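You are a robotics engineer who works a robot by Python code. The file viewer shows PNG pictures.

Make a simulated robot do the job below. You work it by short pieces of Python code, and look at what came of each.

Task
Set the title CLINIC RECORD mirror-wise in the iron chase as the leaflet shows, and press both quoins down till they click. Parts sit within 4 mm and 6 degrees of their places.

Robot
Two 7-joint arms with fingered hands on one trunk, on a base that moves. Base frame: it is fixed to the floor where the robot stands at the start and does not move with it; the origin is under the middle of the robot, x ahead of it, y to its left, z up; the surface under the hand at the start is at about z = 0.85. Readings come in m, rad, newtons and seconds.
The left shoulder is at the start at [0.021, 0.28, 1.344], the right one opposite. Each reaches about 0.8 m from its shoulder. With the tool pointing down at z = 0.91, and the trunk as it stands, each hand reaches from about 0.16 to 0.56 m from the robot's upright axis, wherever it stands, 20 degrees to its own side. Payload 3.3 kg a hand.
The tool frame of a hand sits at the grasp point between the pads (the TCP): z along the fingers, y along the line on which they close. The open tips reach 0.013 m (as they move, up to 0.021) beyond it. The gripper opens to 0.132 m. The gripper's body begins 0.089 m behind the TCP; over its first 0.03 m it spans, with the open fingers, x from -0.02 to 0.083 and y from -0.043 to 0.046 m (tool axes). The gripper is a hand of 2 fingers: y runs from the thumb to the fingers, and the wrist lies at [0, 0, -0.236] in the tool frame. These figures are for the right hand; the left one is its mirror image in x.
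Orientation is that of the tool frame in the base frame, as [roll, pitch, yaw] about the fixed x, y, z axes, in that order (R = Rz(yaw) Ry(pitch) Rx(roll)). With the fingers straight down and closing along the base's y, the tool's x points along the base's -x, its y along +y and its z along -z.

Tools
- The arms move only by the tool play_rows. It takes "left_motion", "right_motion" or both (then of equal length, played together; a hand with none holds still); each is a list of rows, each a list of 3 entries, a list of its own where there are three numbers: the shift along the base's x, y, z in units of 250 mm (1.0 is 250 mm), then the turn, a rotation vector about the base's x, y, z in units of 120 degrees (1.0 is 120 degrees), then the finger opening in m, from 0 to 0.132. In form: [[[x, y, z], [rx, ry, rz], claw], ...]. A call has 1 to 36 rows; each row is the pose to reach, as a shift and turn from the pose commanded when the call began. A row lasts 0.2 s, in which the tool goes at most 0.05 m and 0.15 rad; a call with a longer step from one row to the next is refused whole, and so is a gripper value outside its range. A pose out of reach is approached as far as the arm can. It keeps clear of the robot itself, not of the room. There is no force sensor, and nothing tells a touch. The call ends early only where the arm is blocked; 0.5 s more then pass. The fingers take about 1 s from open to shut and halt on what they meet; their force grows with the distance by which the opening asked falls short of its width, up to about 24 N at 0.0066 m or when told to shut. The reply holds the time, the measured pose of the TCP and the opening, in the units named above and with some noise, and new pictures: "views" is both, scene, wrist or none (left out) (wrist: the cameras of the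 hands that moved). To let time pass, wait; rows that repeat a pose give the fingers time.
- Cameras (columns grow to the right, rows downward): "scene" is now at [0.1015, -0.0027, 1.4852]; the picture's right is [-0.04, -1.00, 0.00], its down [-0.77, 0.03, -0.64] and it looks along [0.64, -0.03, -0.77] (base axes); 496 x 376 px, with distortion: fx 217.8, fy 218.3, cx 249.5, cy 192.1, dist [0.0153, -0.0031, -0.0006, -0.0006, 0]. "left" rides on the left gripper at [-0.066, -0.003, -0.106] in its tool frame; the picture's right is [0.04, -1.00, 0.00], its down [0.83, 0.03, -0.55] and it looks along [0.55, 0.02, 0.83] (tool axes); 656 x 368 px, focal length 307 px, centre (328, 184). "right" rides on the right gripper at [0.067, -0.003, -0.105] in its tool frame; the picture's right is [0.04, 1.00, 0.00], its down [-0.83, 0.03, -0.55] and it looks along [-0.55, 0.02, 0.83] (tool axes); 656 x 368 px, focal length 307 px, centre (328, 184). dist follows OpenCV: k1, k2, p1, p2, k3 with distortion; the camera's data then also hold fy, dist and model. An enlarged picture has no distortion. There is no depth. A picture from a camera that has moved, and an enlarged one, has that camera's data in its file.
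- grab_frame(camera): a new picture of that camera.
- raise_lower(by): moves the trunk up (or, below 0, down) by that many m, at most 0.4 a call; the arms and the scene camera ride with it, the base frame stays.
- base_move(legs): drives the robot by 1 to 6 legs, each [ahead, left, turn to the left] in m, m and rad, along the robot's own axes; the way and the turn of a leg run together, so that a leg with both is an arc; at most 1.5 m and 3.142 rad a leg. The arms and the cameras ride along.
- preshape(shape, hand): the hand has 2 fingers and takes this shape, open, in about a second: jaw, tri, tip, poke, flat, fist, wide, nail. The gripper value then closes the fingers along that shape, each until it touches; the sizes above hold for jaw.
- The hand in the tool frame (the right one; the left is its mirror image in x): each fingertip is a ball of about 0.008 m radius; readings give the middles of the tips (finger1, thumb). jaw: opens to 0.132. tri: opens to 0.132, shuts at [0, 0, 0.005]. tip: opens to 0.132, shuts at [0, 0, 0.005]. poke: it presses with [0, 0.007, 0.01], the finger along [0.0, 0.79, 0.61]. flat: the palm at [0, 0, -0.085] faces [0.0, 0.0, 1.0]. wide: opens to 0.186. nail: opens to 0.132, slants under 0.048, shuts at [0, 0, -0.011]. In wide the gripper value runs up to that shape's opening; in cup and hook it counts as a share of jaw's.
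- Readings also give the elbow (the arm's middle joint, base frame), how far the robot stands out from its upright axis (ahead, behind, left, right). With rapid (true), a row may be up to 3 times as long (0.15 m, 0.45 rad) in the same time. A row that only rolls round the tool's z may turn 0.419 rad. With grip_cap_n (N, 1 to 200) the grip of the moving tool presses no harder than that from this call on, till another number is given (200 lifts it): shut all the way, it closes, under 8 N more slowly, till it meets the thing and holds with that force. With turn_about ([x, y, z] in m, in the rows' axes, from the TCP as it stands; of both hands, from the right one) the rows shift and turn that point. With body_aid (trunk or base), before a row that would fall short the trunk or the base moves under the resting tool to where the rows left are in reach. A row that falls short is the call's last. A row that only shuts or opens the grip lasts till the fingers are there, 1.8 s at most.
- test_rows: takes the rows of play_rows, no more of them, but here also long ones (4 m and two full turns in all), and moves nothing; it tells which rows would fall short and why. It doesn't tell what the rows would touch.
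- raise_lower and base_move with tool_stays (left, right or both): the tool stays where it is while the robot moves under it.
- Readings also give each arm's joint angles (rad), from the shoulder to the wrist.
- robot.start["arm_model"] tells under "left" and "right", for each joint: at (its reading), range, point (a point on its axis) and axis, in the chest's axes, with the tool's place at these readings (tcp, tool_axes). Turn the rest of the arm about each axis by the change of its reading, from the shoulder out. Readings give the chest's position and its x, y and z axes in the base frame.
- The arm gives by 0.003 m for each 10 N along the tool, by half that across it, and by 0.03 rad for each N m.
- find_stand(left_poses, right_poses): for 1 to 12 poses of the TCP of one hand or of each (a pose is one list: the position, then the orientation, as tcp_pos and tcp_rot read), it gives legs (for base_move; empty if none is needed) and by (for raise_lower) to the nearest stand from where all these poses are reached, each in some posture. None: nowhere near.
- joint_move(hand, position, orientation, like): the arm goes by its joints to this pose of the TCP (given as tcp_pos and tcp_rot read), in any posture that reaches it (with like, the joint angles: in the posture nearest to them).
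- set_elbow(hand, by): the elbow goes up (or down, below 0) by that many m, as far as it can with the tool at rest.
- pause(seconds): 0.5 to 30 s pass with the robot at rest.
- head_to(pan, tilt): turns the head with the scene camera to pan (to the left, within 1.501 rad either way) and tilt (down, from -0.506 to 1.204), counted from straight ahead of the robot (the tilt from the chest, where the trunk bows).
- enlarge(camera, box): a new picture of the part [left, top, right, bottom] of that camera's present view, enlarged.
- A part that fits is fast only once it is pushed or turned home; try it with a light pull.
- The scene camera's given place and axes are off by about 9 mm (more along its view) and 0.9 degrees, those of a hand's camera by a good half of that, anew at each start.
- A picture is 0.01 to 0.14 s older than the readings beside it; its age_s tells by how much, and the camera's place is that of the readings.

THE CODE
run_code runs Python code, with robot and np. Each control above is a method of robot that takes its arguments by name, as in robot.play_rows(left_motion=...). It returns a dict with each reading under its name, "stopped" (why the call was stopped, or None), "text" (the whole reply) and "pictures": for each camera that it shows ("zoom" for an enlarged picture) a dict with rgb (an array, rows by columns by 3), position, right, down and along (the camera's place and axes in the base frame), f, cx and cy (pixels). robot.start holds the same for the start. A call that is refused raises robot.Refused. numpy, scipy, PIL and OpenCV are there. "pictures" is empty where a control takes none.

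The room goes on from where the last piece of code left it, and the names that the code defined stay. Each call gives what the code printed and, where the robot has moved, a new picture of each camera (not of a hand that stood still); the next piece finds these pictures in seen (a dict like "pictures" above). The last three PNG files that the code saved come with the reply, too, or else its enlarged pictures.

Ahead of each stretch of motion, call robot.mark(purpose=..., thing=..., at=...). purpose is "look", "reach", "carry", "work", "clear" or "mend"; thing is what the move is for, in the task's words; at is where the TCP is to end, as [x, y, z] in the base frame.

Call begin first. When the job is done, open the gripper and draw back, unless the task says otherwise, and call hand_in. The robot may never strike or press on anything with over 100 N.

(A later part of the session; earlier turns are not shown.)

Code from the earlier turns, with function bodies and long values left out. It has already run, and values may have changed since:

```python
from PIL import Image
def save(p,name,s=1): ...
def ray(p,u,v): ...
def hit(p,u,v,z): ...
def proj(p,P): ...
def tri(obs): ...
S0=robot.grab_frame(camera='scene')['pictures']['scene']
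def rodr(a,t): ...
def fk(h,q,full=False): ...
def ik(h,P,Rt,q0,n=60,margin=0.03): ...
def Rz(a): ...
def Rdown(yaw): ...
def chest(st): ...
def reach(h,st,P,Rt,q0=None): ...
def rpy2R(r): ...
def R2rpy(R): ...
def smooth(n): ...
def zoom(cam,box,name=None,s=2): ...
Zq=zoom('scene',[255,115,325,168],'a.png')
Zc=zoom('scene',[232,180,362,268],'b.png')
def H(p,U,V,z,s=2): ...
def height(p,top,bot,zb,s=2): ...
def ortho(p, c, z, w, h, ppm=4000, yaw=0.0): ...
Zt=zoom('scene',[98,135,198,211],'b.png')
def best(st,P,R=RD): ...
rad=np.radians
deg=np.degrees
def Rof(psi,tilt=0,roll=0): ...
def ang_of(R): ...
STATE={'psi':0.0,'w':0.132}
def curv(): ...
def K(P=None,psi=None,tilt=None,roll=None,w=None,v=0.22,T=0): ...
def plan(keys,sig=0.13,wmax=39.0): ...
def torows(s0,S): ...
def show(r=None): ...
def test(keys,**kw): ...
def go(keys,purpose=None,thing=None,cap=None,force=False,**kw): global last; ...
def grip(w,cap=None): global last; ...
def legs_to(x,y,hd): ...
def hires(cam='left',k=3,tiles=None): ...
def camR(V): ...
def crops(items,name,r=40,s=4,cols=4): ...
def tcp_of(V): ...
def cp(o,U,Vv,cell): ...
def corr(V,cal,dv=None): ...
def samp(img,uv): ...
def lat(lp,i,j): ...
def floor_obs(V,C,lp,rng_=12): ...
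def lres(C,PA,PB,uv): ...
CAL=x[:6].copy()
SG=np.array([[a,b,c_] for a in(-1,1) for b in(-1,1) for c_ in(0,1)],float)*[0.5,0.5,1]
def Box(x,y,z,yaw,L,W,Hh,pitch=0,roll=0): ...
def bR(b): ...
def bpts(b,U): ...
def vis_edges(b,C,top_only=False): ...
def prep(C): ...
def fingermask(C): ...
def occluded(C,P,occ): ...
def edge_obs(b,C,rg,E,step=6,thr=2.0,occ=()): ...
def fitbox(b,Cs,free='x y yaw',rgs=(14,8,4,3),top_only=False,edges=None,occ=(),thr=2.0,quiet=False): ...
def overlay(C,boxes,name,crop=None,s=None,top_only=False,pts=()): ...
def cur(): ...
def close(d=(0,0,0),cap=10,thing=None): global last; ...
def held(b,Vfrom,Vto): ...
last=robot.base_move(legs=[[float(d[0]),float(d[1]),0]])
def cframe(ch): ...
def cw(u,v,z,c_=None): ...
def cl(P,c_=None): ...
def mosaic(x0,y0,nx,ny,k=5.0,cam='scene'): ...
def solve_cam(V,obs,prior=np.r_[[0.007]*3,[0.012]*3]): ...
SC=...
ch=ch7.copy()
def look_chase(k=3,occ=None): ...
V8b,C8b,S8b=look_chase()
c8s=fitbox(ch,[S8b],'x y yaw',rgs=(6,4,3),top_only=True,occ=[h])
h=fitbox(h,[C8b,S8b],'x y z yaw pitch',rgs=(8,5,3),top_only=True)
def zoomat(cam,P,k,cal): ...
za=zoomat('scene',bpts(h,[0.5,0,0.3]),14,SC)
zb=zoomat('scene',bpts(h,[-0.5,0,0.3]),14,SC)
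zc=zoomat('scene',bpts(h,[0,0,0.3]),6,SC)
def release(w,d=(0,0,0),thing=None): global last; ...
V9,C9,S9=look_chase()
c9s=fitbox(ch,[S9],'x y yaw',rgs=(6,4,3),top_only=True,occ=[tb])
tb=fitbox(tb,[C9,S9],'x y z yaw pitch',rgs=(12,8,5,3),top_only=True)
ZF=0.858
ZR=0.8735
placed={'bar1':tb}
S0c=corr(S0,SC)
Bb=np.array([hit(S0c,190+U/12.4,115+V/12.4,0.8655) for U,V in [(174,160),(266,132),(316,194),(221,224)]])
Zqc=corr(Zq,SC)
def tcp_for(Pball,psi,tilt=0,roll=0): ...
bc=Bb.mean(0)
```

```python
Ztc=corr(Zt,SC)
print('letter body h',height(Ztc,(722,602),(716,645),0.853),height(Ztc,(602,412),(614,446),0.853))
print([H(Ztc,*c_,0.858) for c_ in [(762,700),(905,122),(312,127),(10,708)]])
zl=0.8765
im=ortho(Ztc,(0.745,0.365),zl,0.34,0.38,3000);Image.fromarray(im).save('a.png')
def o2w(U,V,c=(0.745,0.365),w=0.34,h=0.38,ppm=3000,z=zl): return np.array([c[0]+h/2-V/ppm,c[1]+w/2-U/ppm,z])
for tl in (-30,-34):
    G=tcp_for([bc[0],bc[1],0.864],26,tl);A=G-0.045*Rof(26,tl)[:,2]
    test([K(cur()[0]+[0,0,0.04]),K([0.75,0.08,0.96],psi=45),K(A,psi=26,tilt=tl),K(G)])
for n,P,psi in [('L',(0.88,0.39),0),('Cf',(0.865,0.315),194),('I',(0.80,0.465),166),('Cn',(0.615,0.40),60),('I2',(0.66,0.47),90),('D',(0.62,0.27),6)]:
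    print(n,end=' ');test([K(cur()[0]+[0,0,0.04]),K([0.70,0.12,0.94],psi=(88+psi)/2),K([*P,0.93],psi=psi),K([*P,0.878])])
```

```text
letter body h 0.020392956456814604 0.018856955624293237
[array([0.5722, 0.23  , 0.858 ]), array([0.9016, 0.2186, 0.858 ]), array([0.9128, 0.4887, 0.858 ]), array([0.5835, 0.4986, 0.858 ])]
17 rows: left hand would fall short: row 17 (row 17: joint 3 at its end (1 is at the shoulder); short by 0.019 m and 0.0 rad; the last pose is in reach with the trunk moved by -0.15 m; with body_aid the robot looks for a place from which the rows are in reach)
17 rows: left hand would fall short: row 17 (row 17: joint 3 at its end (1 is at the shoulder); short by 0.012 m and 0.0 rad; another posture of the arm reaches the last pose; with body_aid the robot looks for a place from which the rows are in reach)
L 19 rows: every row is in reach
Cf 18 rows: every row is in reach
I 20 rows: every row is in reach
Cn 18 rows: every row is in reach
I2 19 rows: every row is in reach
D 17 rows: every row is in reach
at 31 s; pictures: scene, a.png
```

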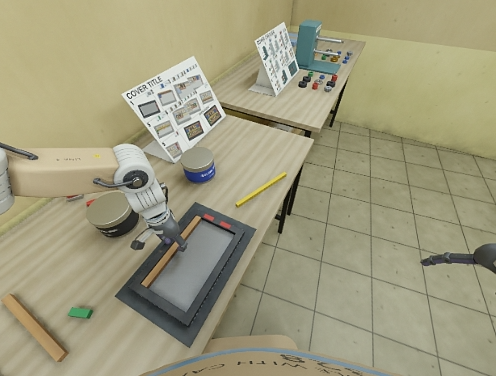

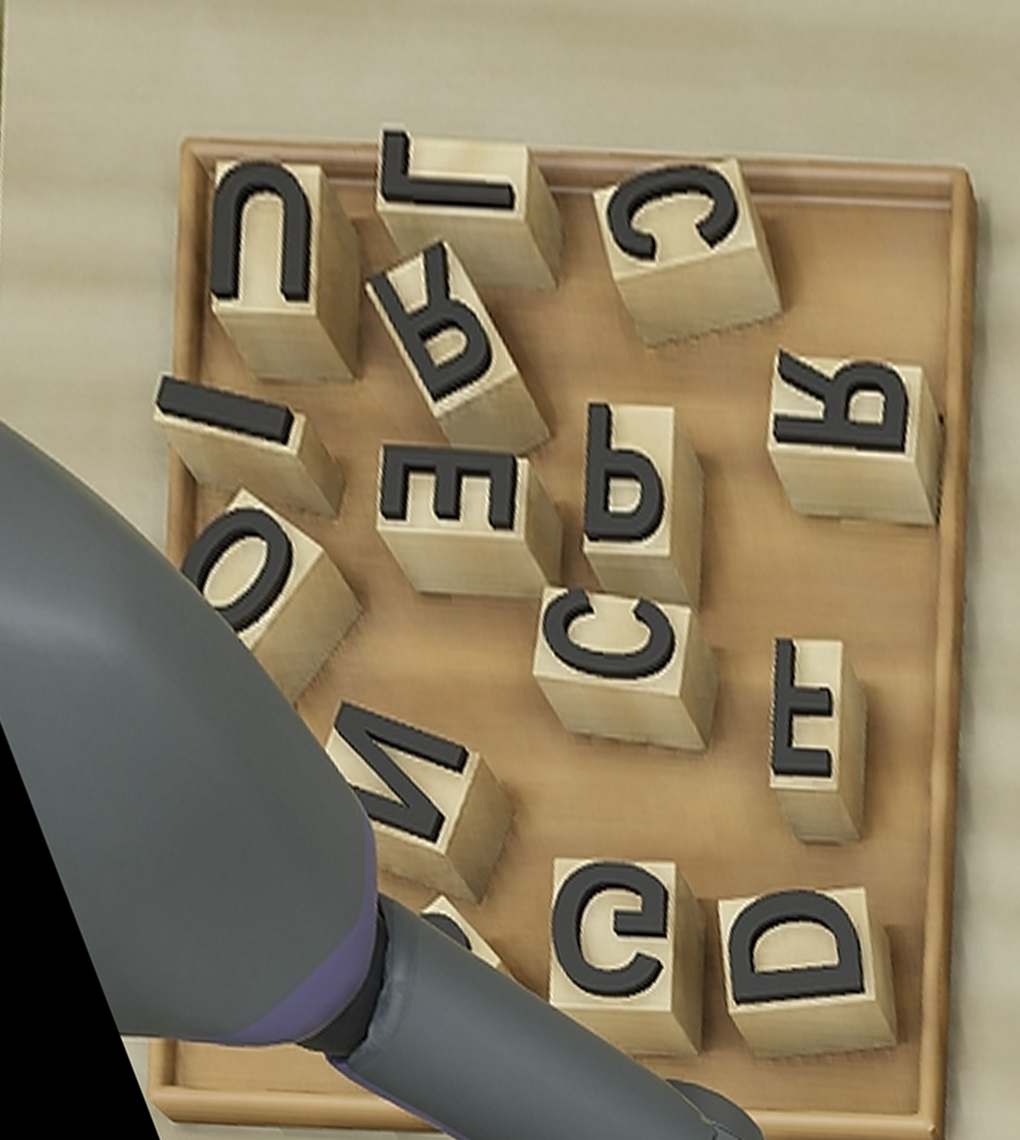

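```python
for ps,tl in ((26,-40),(23,-38),(26,-44)):
    G=tcp_for([bc[0]+0.005,bc[1],0.863],ps,tl);A=G-0.045*Rof(ps,tl)[:,2]
    test([K(cur()[0]+[0,0,0.04]),K([0.75,0.08,0.96],psi=45,tilt=tl/2),K(A,psi=ps,tilt=tl),K(G)])
    G2=tcp_for(cw(45.5,21,0.883),-2,tl)
    test([K(cur()[0]+[0,0,0.04]),K([0.75,0.08,0.96],psi=45,tilt=tl/2),K(A,psi=ps,tilt=tl),K([0.75,0.05,0.93]),K(G2+[0,0,0.03],psi=-2),K(G2)])
    test([K(cur()[0]+[0,0,0.04]),K([0.75,0.08,0.96],psi=45,tilt=tl/2),K(A,psi=ps,tilt=tl),K([0.75,0.05,0.93],psi=100),K(G2+[0,0,0.03],psi=178),K(G2)])
```

```text
17 rows: left hand would fall short: row 17 (row 17: joint 3 at its end (1 is at the shoulder); short by 0.012 m and 0.0 rad; another posture of the arm reaches the last pose; with body_aid the robot looks for a place from which the rows are in reach)
29 rows: left hand would fall short: row 28, 29 (row 28: the arm would meet the robot's body; short by 0.021 m and 0.035 rad; the last pose is in reach with the trunk moved by 0.05 m; with body_aid the robot looks for a place from which the rows are in reach)
36 rows: left hand would fall short: row 21, 22, 23, 24, 25, 26, 27, 28, 29, 30, 31, 32, 33, 34, 35, 36 (row 21: joint 3 at its end (1 is at the shoulder); short by 0.007 m and 0.052 rad; another posture of the arm reaches the last pose; with body_aid the robot looks for a place from which the rows are in reach)
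17 rows: left hand would fall short: row 17 (row 17: joint 3 at its end (1 is at the shoulder); short by 0.006 m and 0.0 rad; another posture of the arm reaches the last pose; with body_aid the robot looks for a place from which the rows are in reach)
29 rows: left hand would fall short: row 29 (row 29: the arm would meet the robot's body; short by 0.006 m and 0.0 rad; the last pose is in reach with the trunk moved by 0.05 m; with body_aid the robot looks for a place from which the rows are in reach)
37 rows: left hand would fall short: row 23, 24, 25, 26, 27, 28, 29, 30 (row 23: joint 3, 5 at its end (1 is at the shoulder); short by 0.016 m and 0.105 rad; another posture of the arm reaches the last pose; with body_aid the robot looks for a place from which the rows are in reach)
17 rows: left hand would fall short: row 17 (row 17: joint 3 at its end (1 is at the shoulder); short by 0.01 m and 0.0 rad; another posture of the arm reaches the last pose; with body_aid the robot looks for a place from which the rows are in reach)
29 rows: left hand would fall short: row 27, 28, 29 (row 27: the arm would meet the robot's body; short by 0.017 m and 0.035 rad; the last pose is in reach with the trunk moved by 0.05 m; with body_aid the robot looks for a place from which the rows are in reach)
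36 rows: left hand would fall short: row 20, 21, 22, 23, 24, 25, 26, 27, 28, 29, 30, 31, 32, 33, 34, 35, 36 (row 20: joint 3 at its end (1 is at the shoulder); short by 0.015 m and 0.087 rad; another posture of the arm reaches the last pose; with body_aid the robot looks for a place from which the rows are in reach)
at 31 s; pictures: scene
```

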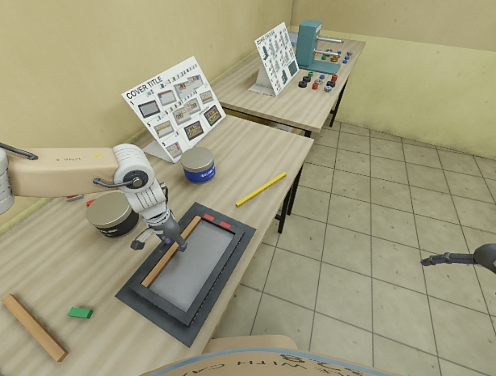

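```python
ps,tl=26,-28
G=tcp_for([bc[0],bc[1],0.864],ps,tl);A=G+[-0.006,-0.003,0.035];up=np.array([0,0,0.10])
G2=tcp_for(cw(45.5,21,0.882),-2,tl)
k0=[K(cur()[0]+[0,0,0.035],v=0.12),K([0.72,0.02,0.98],psi=58,tilt=tl/3,w=0.058),K(A+up,psi=ps,tilt=tl)]
ok=test(k0+[K(G+up+[0.006,0,-0.002])])&test(k0+[K([0.75,0.05,0.95]),K(G2+[0,0,0.03],psi=-2),K(G2)])
if ok:
    go(k0,'reach','blue space')
    V10=hires();C10=corr(V10,CAL);save(V10,'a.png',0.6);S10=corr(mosaic(115,190,2,2,5.0),SC)
```

```text
17 rows: every row is in reach
30 rows: every row is in reach
16 rows: every row is in reach
t 35.5 P [1.0159 0.1351 1.0007] ang [ 26.04 -27.84   0.01] width 0.0572 q [ 1.61  1.06 -2.19  0.74 -1.03 -0.04 -1.81] stopped None
  off target [ 0.12  2.54 -2.74] [0.04 0.16 0.45]
at 36 s; pictures: scene, left, a.png
```

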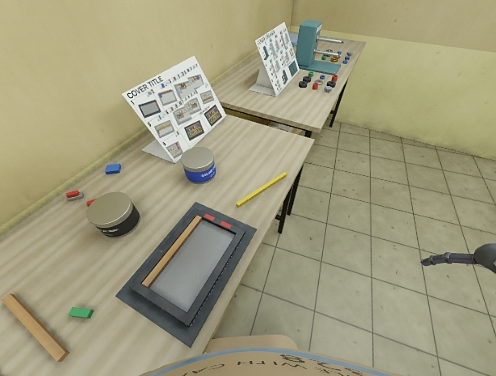

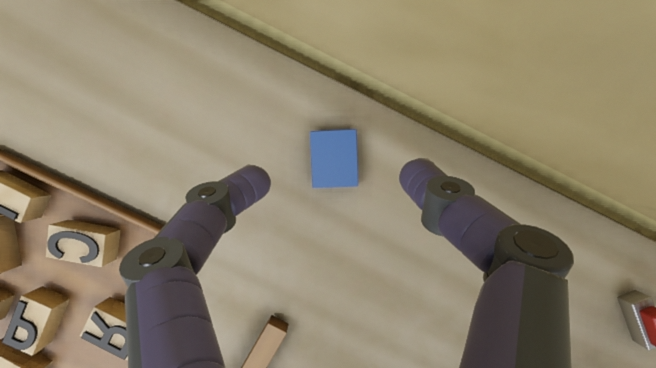

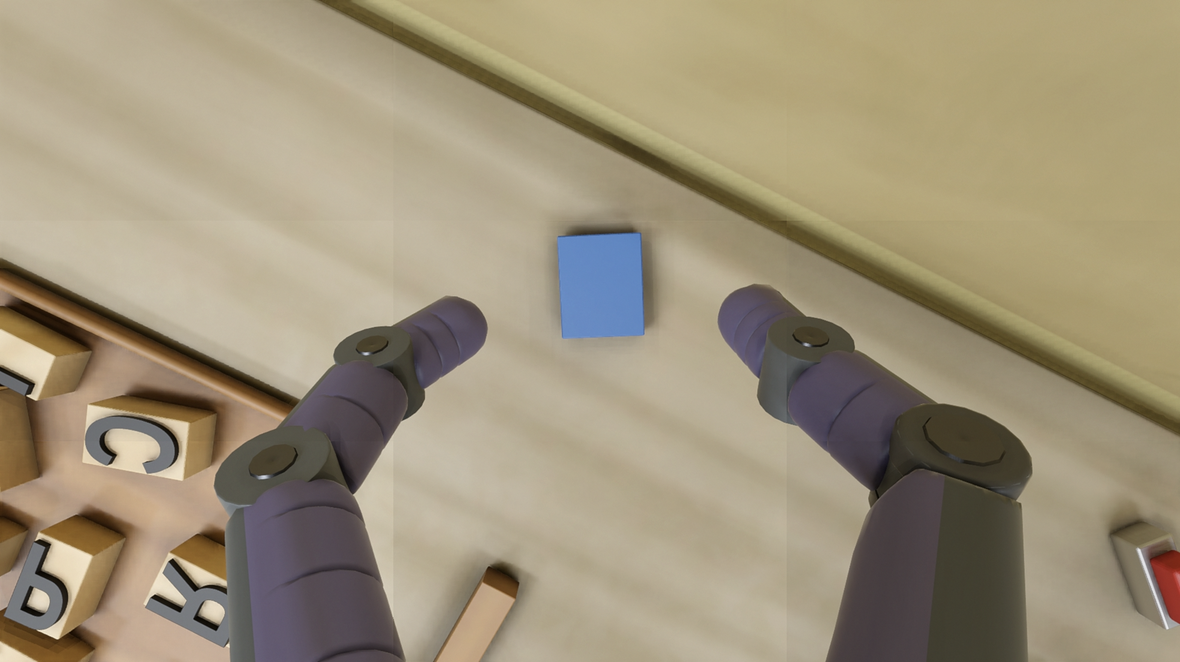

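```python
bl=Box(bc[0],bc[1],0.8656,26.3,0.0494,0.0394,0.0154)
bl=fitbox(bl,[C10],'x y yaw',rgs=(24,12,6,3));fitbox(bl,[C10],'x y yaw L W',rgs=(4,3))
Zq10=corr(zoom('scene',[55,155,135,215],'b.png',2),SC)
robot.mark(purpose='reach',thing='blue space',at=[float(v) for v in A])
last=robot.raise_lower(by=-0.10);show();print(last['chest position'])
V11=hires();C11=corr(V11,CAL)
bl=fitbox(bl,[C11],'x y yaw',rgs=(24,12,6,3));fitbox(bl,[C10,C11],'x y z yaw L W',rgs=(6,4,3));fitbox(bl,[C11],'x y yaw L W',rgs=(4,3))
overlay(C11,[bl],'a.png')
```

```text
fit [1024.4  137.5  865.6] yaw 26.81 [49.4 39.4 15.4] pr [0. 0.] n 99 inl 0.82 med 0.49
fit [1024.4  137.5  865.6] yaw 26.61 [49.3 39.9 15.4] pr [0. 0.] n 102 inl 0.98 med 0.23
t 37.2 P [1.0169 0.1353 0.9018] ang [ 26.16 -27.82  -0.  ] width 0.0572 q [ 1.5   1.1  -1.83  0.7  -1.13 -0.22 -1.98] stopped None
[0.1797, 0.0798, 1.2425]
fit [1025.2  138.3  865.6] yaw 26.59 [49.4 39.4 15.4] pr [0. 0.] n 151 inl 0.78 med 0.31
fit [1025.3  138.1  867.2] yaw 26.70 [48.9 39.6 15.4] pr [0. 0.] n 218 inl 0.96 med 0.21
fit [1025.3  138.1  865.6] yaw 26.76 [49.3 40.  15.4] pr [0. 0.] n 161 inl 0.92 med 0.24
at 37 s; pictures: scene, right, left, b.png, a.png
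```

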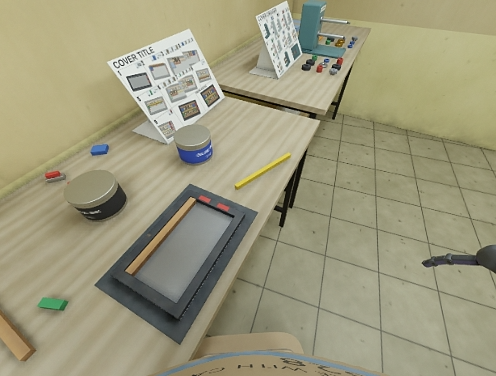

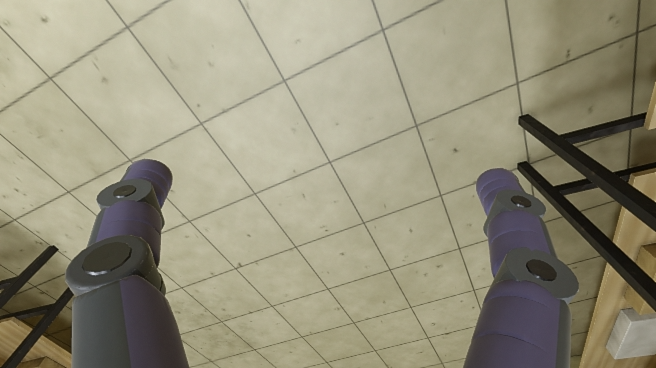

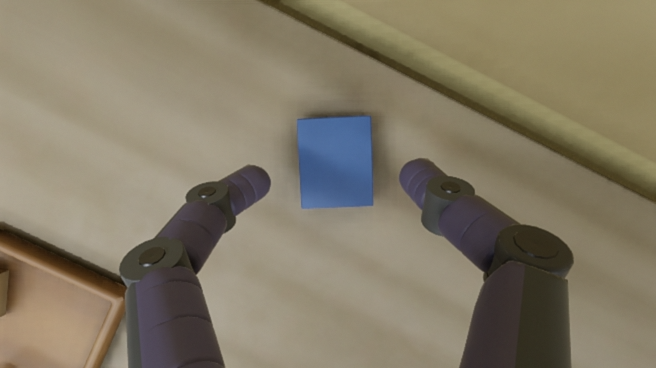

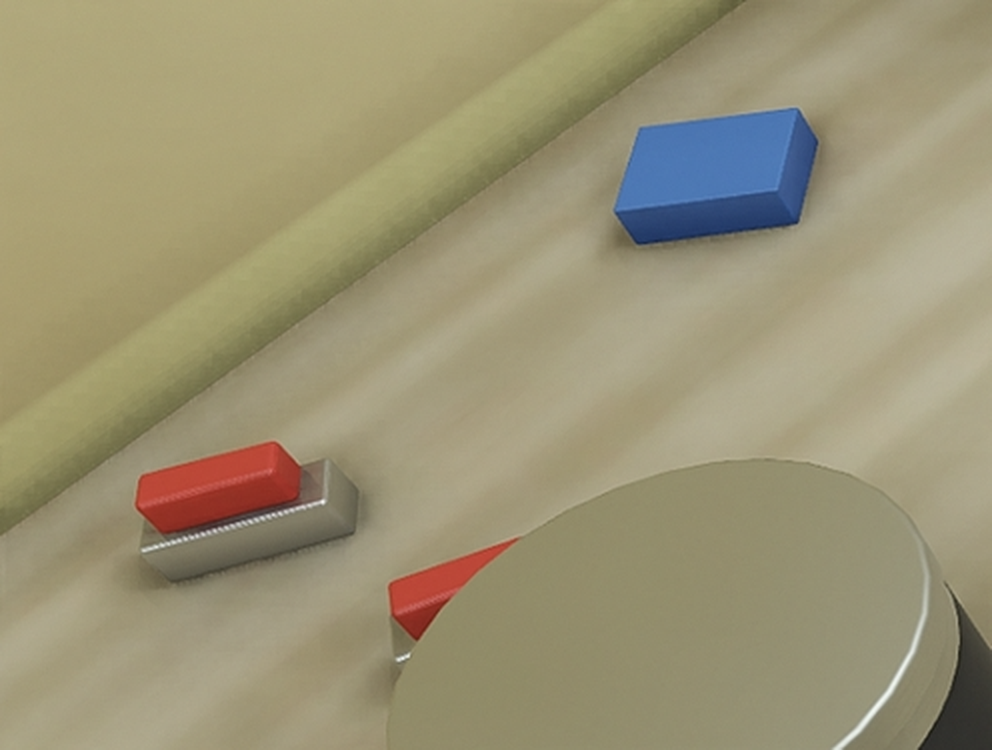

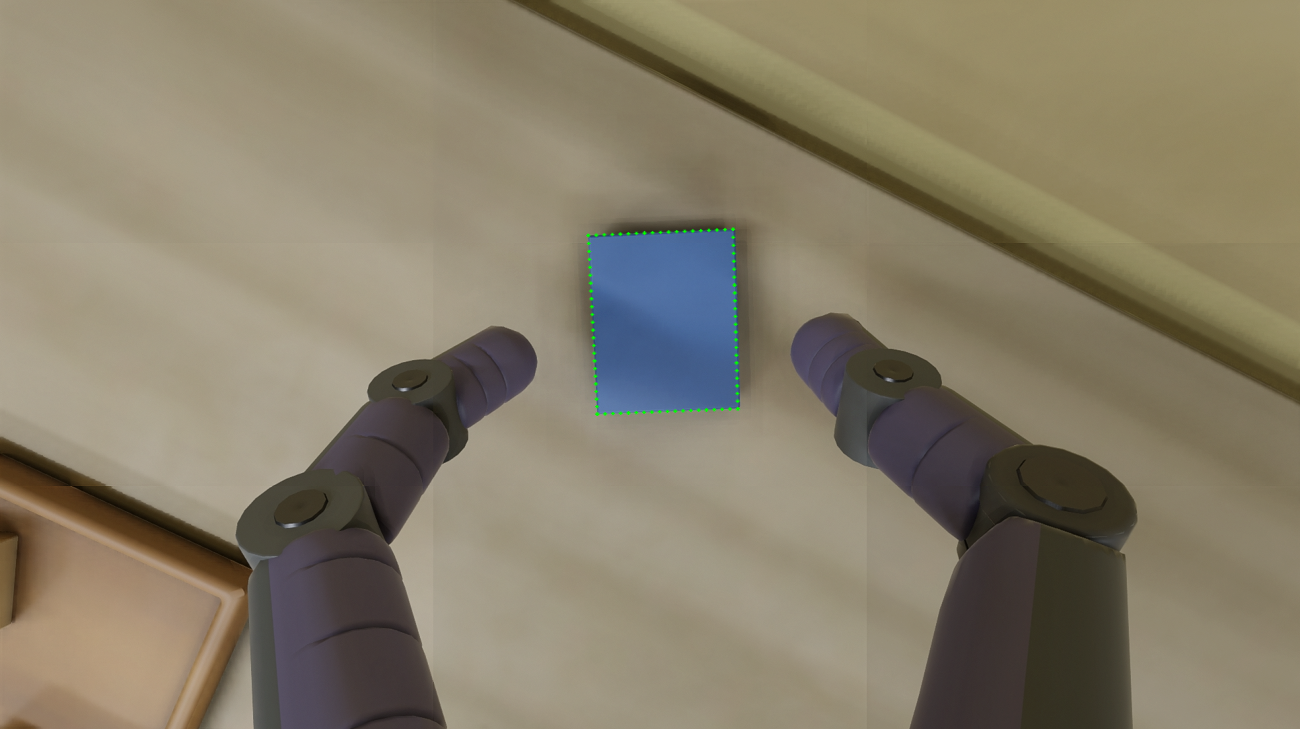

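```python
bl[[0,1,3,4,5]]=1.0253,0.1381,26.7,0.0492,0.0398
G=tcp_for([bl[0],bl[1],0.8642],26.7,-28)
go([K(G+[0,0,0.014],psi=26.7,tilt=-28,roll=0,w=0.052,v=0.09),K(G,v=0.05)],'reach','blue space')
e=G-cur()[0];print(e*1000)
close(e if np.abs(e).max()>0.0012 else (0,0,0),cap=8)
V12=hires();C12=corr(V12,CAL)
b12=fitbox(bl,[C12],'x y z yaw',rgs=(12,6,3));print(b12[:3]-(cur()[0]+0.005*cur()[1][:,2]))
robot.mark(purpose='carry',thing='blue space',at=[float(v) for v in G+[0,0,0.1]])
last=robot.raise_lower(by=0.10);show()
V13=hires();C13=corr(V13,CAL)
b13=fitbox(held(b12,V12,V13),[C13],'x y z yaw pitch roll',rgs=(12,6,3));print(b13[:3]-(cur()[0]+0.005*cur()[1][:,2]))
overlay(C13,[b13],'a.png')
```

```text
4 rows: every row is in reach
t 38.5 P [1.0223 0.1371 0.868 ] ang [ 26.67 -28.14  -0.18] width 0.0508 q [ 1.37  1.02 -1.83  0.55 -1.02 -0.13 -1.99] stopped None
  off target [-0.94  0.05 -0.59] [-0.03 -0.14 -0.18]
[ 0.944  -0.0536  0.5901]
t 39.8 P [1.0224 0.1372 0.8681] ang [ 26.7  -28.12  -0.19] width 0.035 q [ 1.37  1.02 -1.83  0.54 -1.02 -0.13 -1.99] stopped None
  tips [[-0.0001, 0.0262, 0.0054], [0.0005, -0.0252, 0.0047]]
fit [1024.2  139.7  866.8] yaw 26.56 [49.2 39.8 15.4] pr [0. 0.] n 167 inl 0.97 med 0.46
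[-0.0003  0.0015  0.003 ]
t 41.6 P [1.0239 0.1361 0.969 ] ang [ 26.73 -28.05  -0.14] width 0.035 q [ 1.34  0.98 -1.83  0.45 -1.02 -0.1  -2.02] stopped None
fit [1025.7  138.7  967.7] yaw 26.61 [49.2 39.8 15.4] pr [-0.68 -0.2 ] n 168 inl 1.00 med 0.24
[-0.0004  0.0015  0.003 ]
at 42 s; pictures: scene, right, left, a.png
```

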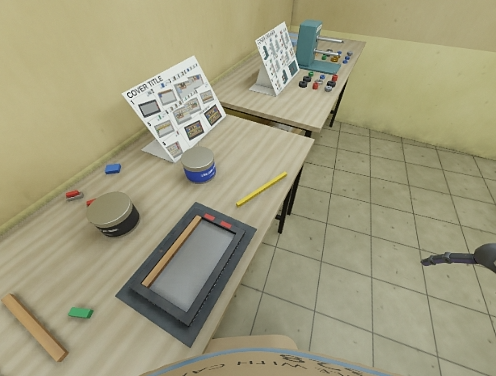

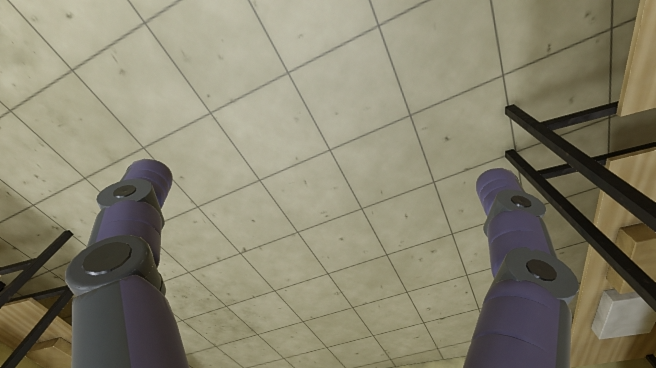

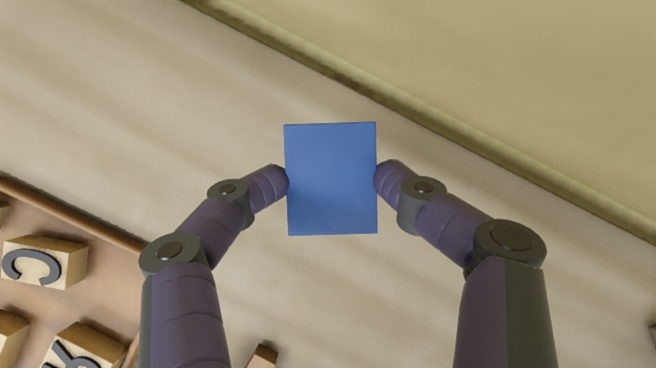

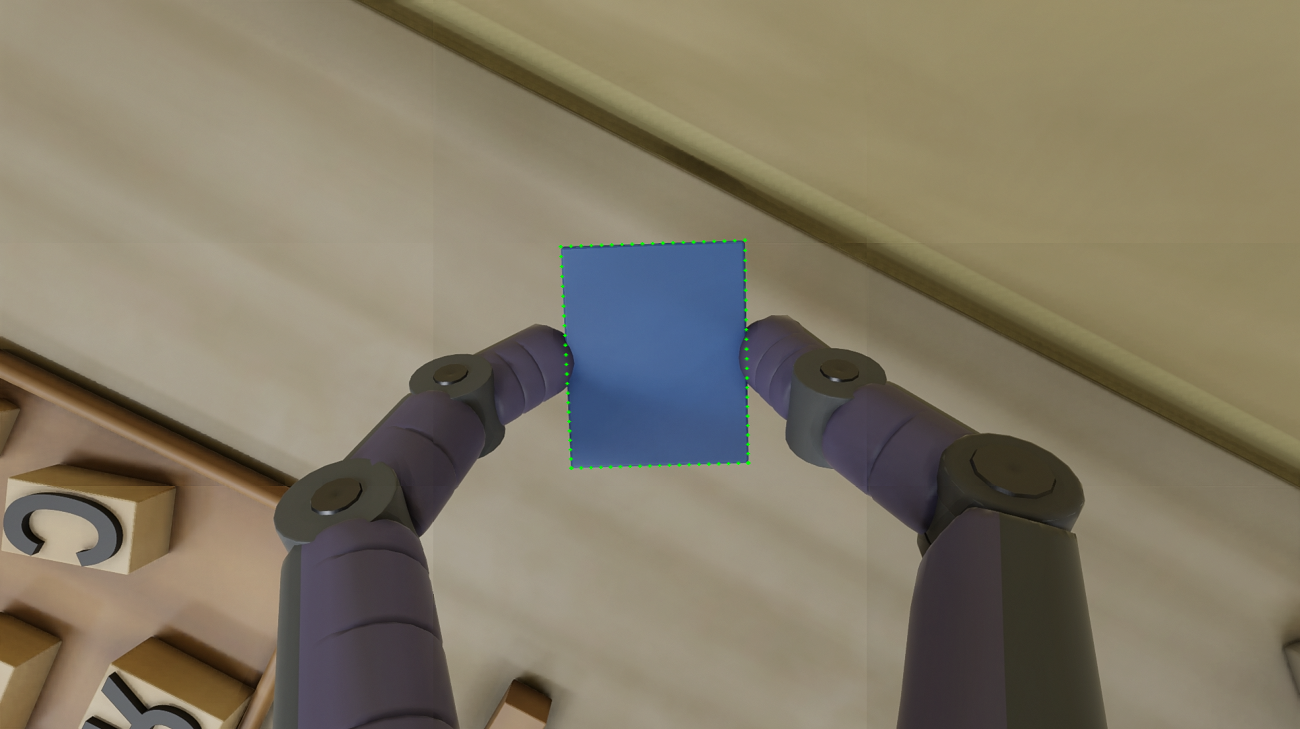

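```python
def tcp_target(hb,Ptop,yaw):
    s=curv();dy=yaw-hb[3];return np.array(Ptop)-Rz(rad(dy))@(hb[:3]-s[:3]),s[3]+dy
YAW=ch[3]-90
T,psi=tcp_target(b13,cw(47.5,22,ZR+0.006+0.0154),YAW);print(T,psi)
go([K([0.72,0.03,0.955],psi=12),K(T+[0,0,0.025],psi=psi),K(T,v=0.07)],'carry','blue space')
def relook(hb,Vprev,occ=(),free='x y z yaw',k=3):
    V=hires(k=k);C=corr(V,CAL);S=corr(mosaic(115,190,2,2,5.0),SC);h=held(hb,Vprev,V) if hb is not None else None
    return V,C,S,h
V14,C14,S14,h=relook(b13,V13)
h=fitbox(h,[C14],'x y z yaw pitch roll',rgs=(8,5,3))
c14=fitbox(ch,[C14],'x y yaw',rgs=(12,6,4,3),top_only=True,occ=[h]);c14s=fitbox(ch,[S14],'x y yaw',rgs=(6,4,3),top_only=True,occ=[h,tb])
t14=fitbox(tb,[C14],'x y yaw',rgs=(12,6,3),top_only=True,occ=[h])
print(cl(bpts(h,SG[0::2]),c14).round(1));print(cl(bpts(t14,SG[1::2]),c14).round(1))
overlay(C14,[h,c14,t14],'a.png',top_only=True)
```

```text
[ 0.5134 -0.0738  0.8963] -1.8789743952224924
16 rows: every row is in reach
t 46.0 P [ 0.5118 -0.0734  0.8954] ang [ -2.15 -28.01   0.12] width 0.0349 q [ 1.51 -0.14 -2.38  1.87 -1.32 -0.33 -0.02] stopped None
  off target [-1.58  0.43 -0.93] [-0.27  0.04  0.26]
fit [514.2 -72.2 893.5] yaw -2.06 [49.2 39.8 15.4] pr [-1.34 -0.16] n 165 inl 0.92 med 0.23
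fit [ 483.5 -173.7  872.8] yaw 88.12 [250.3 155.4  16. ] pr [0. 0.] n 324 inl 1.00 med 0.25
fit [ 482.5 -174.4  872.8] yaw 87.98 [250.3 155.4  16. ] pr [0. 0.] n 150 inl 0.94 med 0.03
fit [ 547.9 -175.9  873.5] yaw 88.15 [248.5  19.4  15.4] pr [0.12 0.  ] n 315 inl 0.63 med 0.48
[[74.6 42.6 19.6]
 [74.5  2.8 19.5]
 [25.5 42.8 20.8]
 [25.3  3.  20.7]]
[[  3.5 249.5  15.7]
 [ 22.9 249.5  15.7]
 [  3.7   1.   15.2]
 [ 23.1   1.   15.2]]
at 46 s; pictures: scene, left, a.png
```

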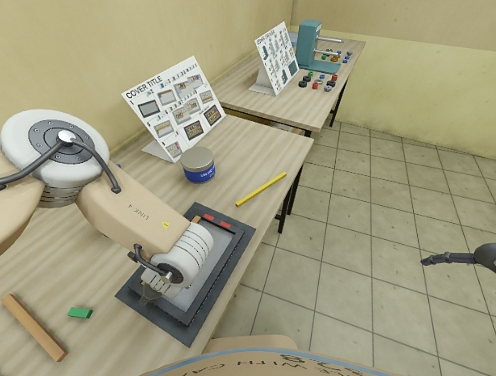

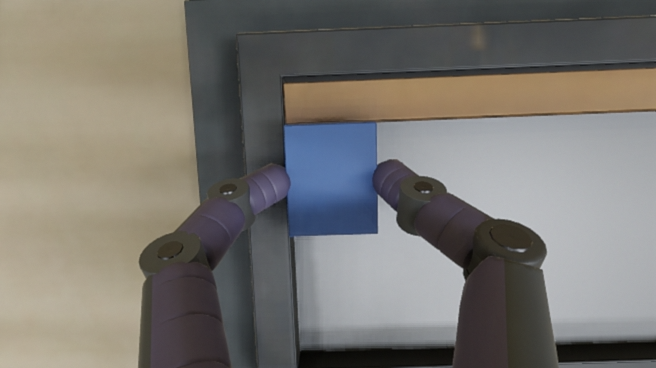

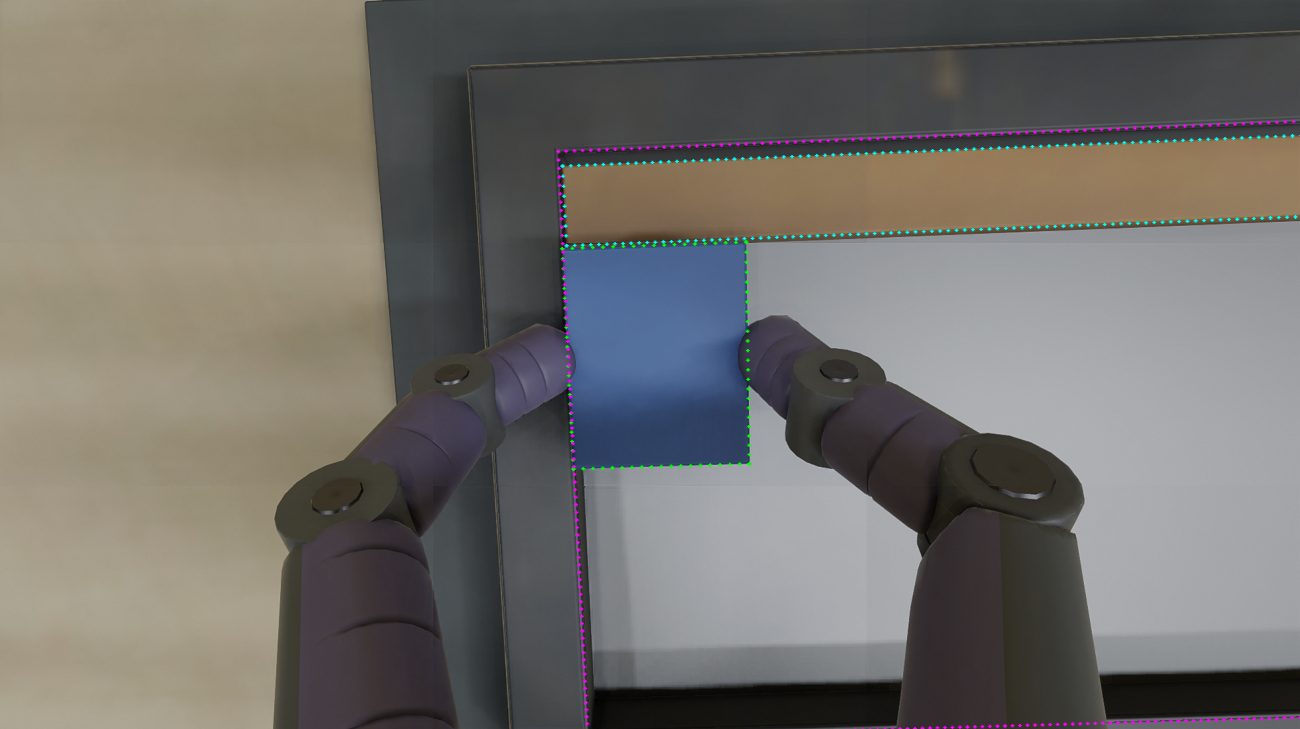

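```python
o,eu,ev=cframe(c14);s=curv();ez=np.array([0,0,1.0])
P1=s[:3]+(-0.4*eu-0.6*ev-8.4*ez)/1000;P2=P1+(-4.6*eu-1.9*ev)/1000
go([K(P1,psi=s[3]+0.15,v=0.025),K(P1,T=0.1),K(P2,v=0.015)],'carry','blue space',sig=0.06)
V15,C15,S15,h=relook(h,V14)
h=fitbox(h,[C15],'x y z yaw pitch roll',rgs=(8,5,3))
c15=fitbox(c14,[C15],'x y z yaw',rgs=(12,6,4,3),top_only=True,occ=[h])
print(cl(bpts(h,SG[0::2]),c15).round(1));overlay(C15,[h,c15],'a.png',top_only=True)
```

```text
5 rows: every row is in reach
t 47.2 P [ 0.5161 -0.0731  0.888 ] ang [ -2.31 -27.95   0.15] width 0.0352 q [ 1.49 -0.13 -2.4   1.84 -1.3  -0.35 -0.04] stopped None
  off target [-0.8  -2.05  1.01] [-0.31  0.06  0.03]
fit [518.4 -72.2 886.4] yaw -2.11 [49.2 39.8 15.4] pr [-0.8   0.61] n 163 inl 0.97 med 0.23
fit [ 483.3 -174.   872.7] yaw 88.00 [250.3 155.4  16. ] pr [0. 0.] n 274 inl 1.00 med 0.25
[[70.5 41.9 12.5]
 [70.5  2.1 12.9]
 [21.3 42.  13.2]
 [21.3  2.2 13.6]]
at 47 s; pictures: scene, left, a.png
```

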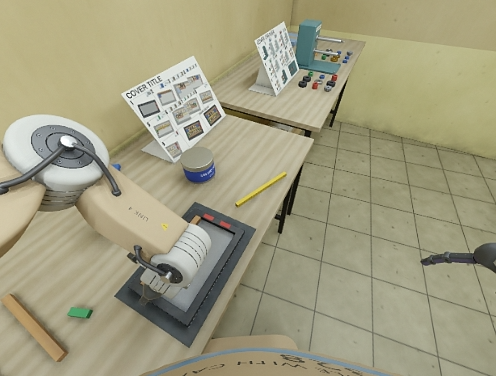

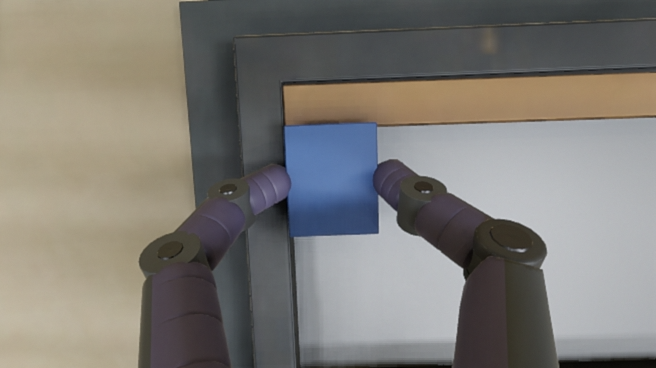

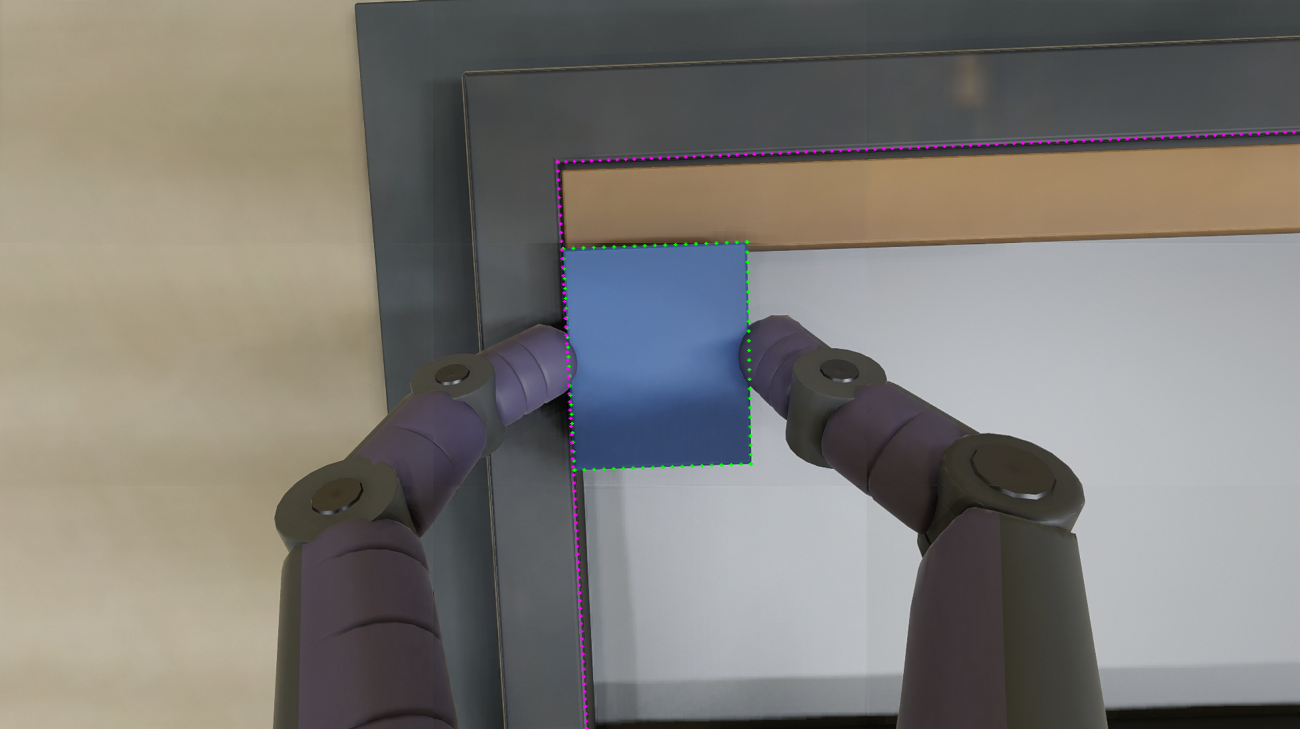

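```python
release(0.047,(0,0,0.0008),'blue space')
V16,C16,S16,_=relook(None,None)
b=h.copy();b[2]=ZR;b[7:]=0
b=fitbox(b,[C16],'x y z yaw',rgs=(24,12,6,3))
c16=fitbox(c15,[C16],'x y z yaw',rgs=(12,6,4,3),top_only=True)
print(cl(bpts(b,SG[1::2]),c16).round(1));overlay(C16,[b,c16],'a.png',top_only=True);placed['blue1']=b
```

```text
t 48.6 P [ 0.517  -0.0721  0.889 ] ang [ -2.33 -28.04   0.2 ] width 0.0479 q [ 1.49 -0.13 -2.4   1.85 -1.3  -0.35 -0.04] stopped None
fit [519.4 -71.8 875.2] yaw -1.65 [49.2 39.8 15.4] pr [0. 0.] n 182 inl 0.69 med 0.55
fit [ 483.8 -173.9  872.8] yaw 88.00 [250.3 155.4  16. ] pr [0. 0.] n 330 inl 1.00 med 0.24
[[70.2 42.  17.2]
 [70.5  2.2 17.2]
 [21.  41.7 17.2]
 [21.3  1.9 17.2]]
at 49 s; pictures: scene, left, a.png
```

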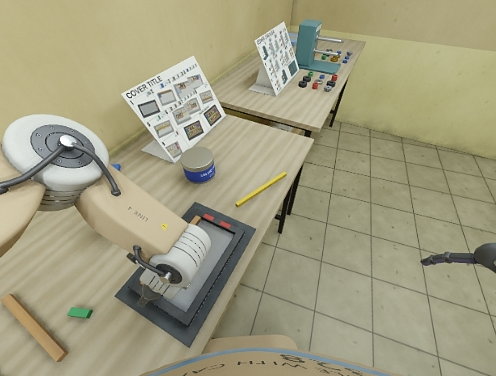

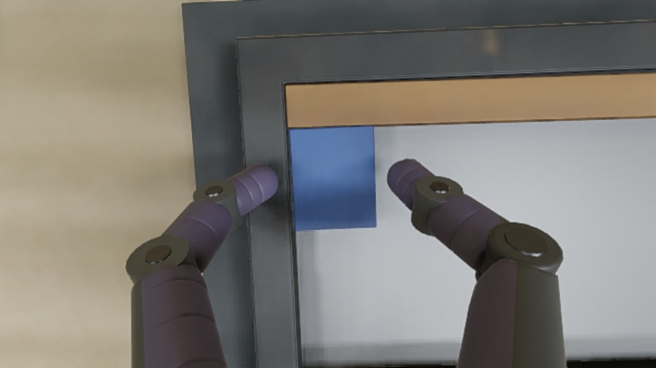

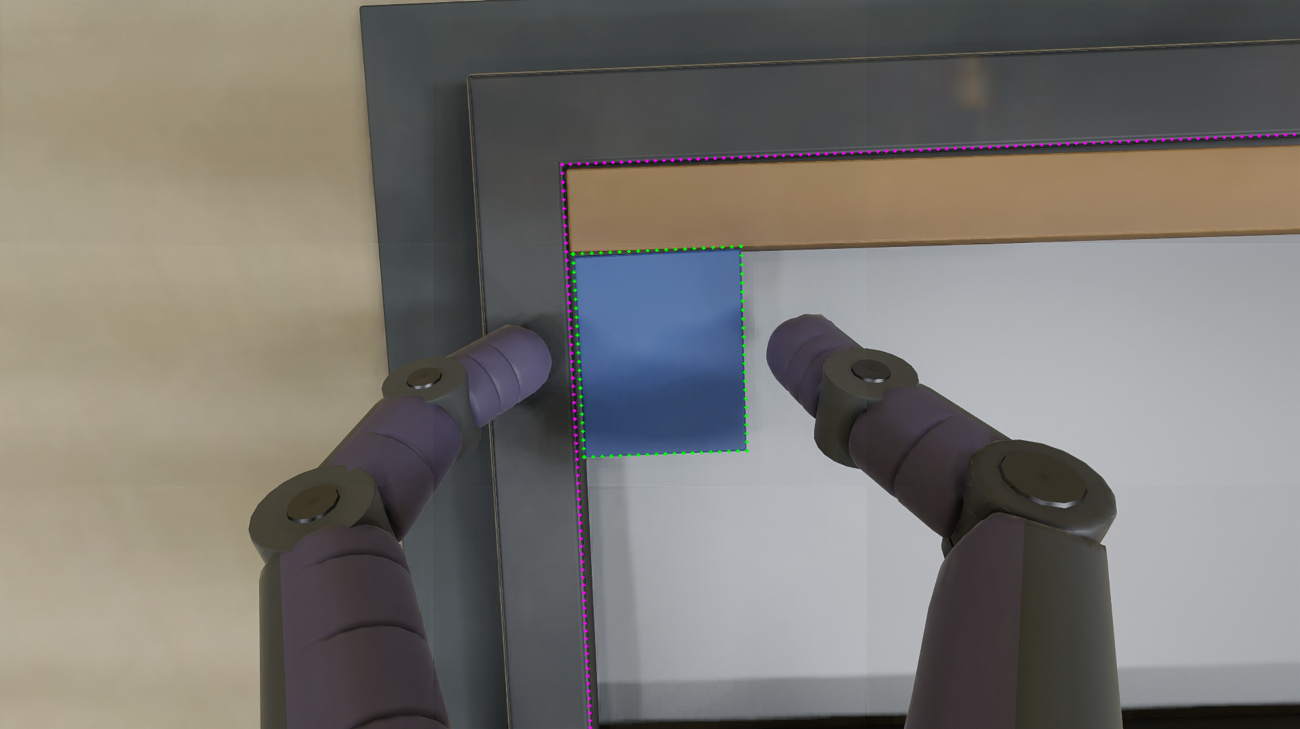

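```python
for nm,uv in [('knuckle1',(423,377)),('knuckle2',(311,503)),('k1r',(871,371)),('k2r',(1043,473)),('k1 outer',(383,385)),('k2 outer',(250,525))]:
    P,R=tcp_of(V16);o_,d_=ray(C16,uv[0]/.66,uv[1]/.66);o_=R.T@(o_-P);d_=R.T@d_;print(nm,(o_+d_*(-0.0095-o_[0])/d_[0])*1000)
LET={'Cf':(o2w(673,213),104),'L':(o2w(452,175),-92),'Rr':(o2w(846,408),-93),'Rt':(o2w(437,330),-151),'I':(o2w(231,415),76),'E':(o2w(455,490),88),'O':(o2w(240,575),-37),'Cm':(o2w(614,640),-94),'N':(o2w(392,777),67),'D':(o2w(797,950),-85),'P':(o2w(630,478),178),'F':(o2w(805,712),180),'G':(o2w(613,932),180),'U':(o2w(265,235),178)}
print(LET)
P=LET['Cf'][0]
go([K(cur()[0]+[0,0,0.035],v=0.12),K([0.68,0.10,0.955],psi=8,tilt=-10,w=0.06),K([P[0],P[1],0.945],psi=14,tilt=0,roll=0),K([P[0],P[1],0.925],v=0.12)],'reach','letter C')
V17=hires();C17=corr(V17,CAL);save(V17,'a.png',0.66)
Image.fromarray(ortho(C17,(0.745,0.365),zl,0.34,0.38,3000)).save('b.png')
```

```text
knuckle1 [ -9.5     46.2758 -13.9467]
knuckle2 [ -9.5     53.2275 -46.0973]
k1r [ -9.5    -38.4829 -16.7932]
k2r [ -9.5    -55.2546 -44.5381]
k1 outer [ -9.5     53.1857 -16.1928]
k2 outer [ -9.5     60.1945 -50.0274]
{'Cf': (array([0.864 , 0.3107, 0.8765]), 104), 'L': (array([0.8767, 0.3843, 0.8765]), -92), 'Rr': (array([0.799 , 0.253 , 0.8765]), -93), 'Rt': (array([0.825 , 0.3893, 0.8765]), -151), 'I': (array([0.7967, 0.458 , 0.8765]), 76), 'E': (array([0.7717, 0.3833, 0.8765]), 88), 'O': (array([0.7433, 0.455 , 0.8765]), -37), 'Cm': (array([0.7217, 0.3303, 0.8765]), -94), 'N': (array([0.676 , 0.4043, 0.8765]), 67), 'D': (array([0.6183, 0.2693, 0.8765]), -85), 'P': (array([0.7757, 0.325 , 0.8765]), 178), 'F': (array([0.6977, 0.2667, 0.8765]), 180), 'G': (array([0.6243, 0.3307, 0.8765]), 180), 'U': (array([0.8567, 0.4467, 0.8765]), 178)}
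16 rows: every row is in reach
t 52.9 P [0.8644 0.312  0.9242] ang [14.45  0.01 -0.11] width 0.059 q [ 1.55  1.68 -2.19  1.13 -0.98  0.26 -2.28] stopped None
  off target [ 0.36  1.29 -0.79] [ 0.45  0.01 -0.11]
at 53 s; pictures: scene, left, a.png, b.png
```

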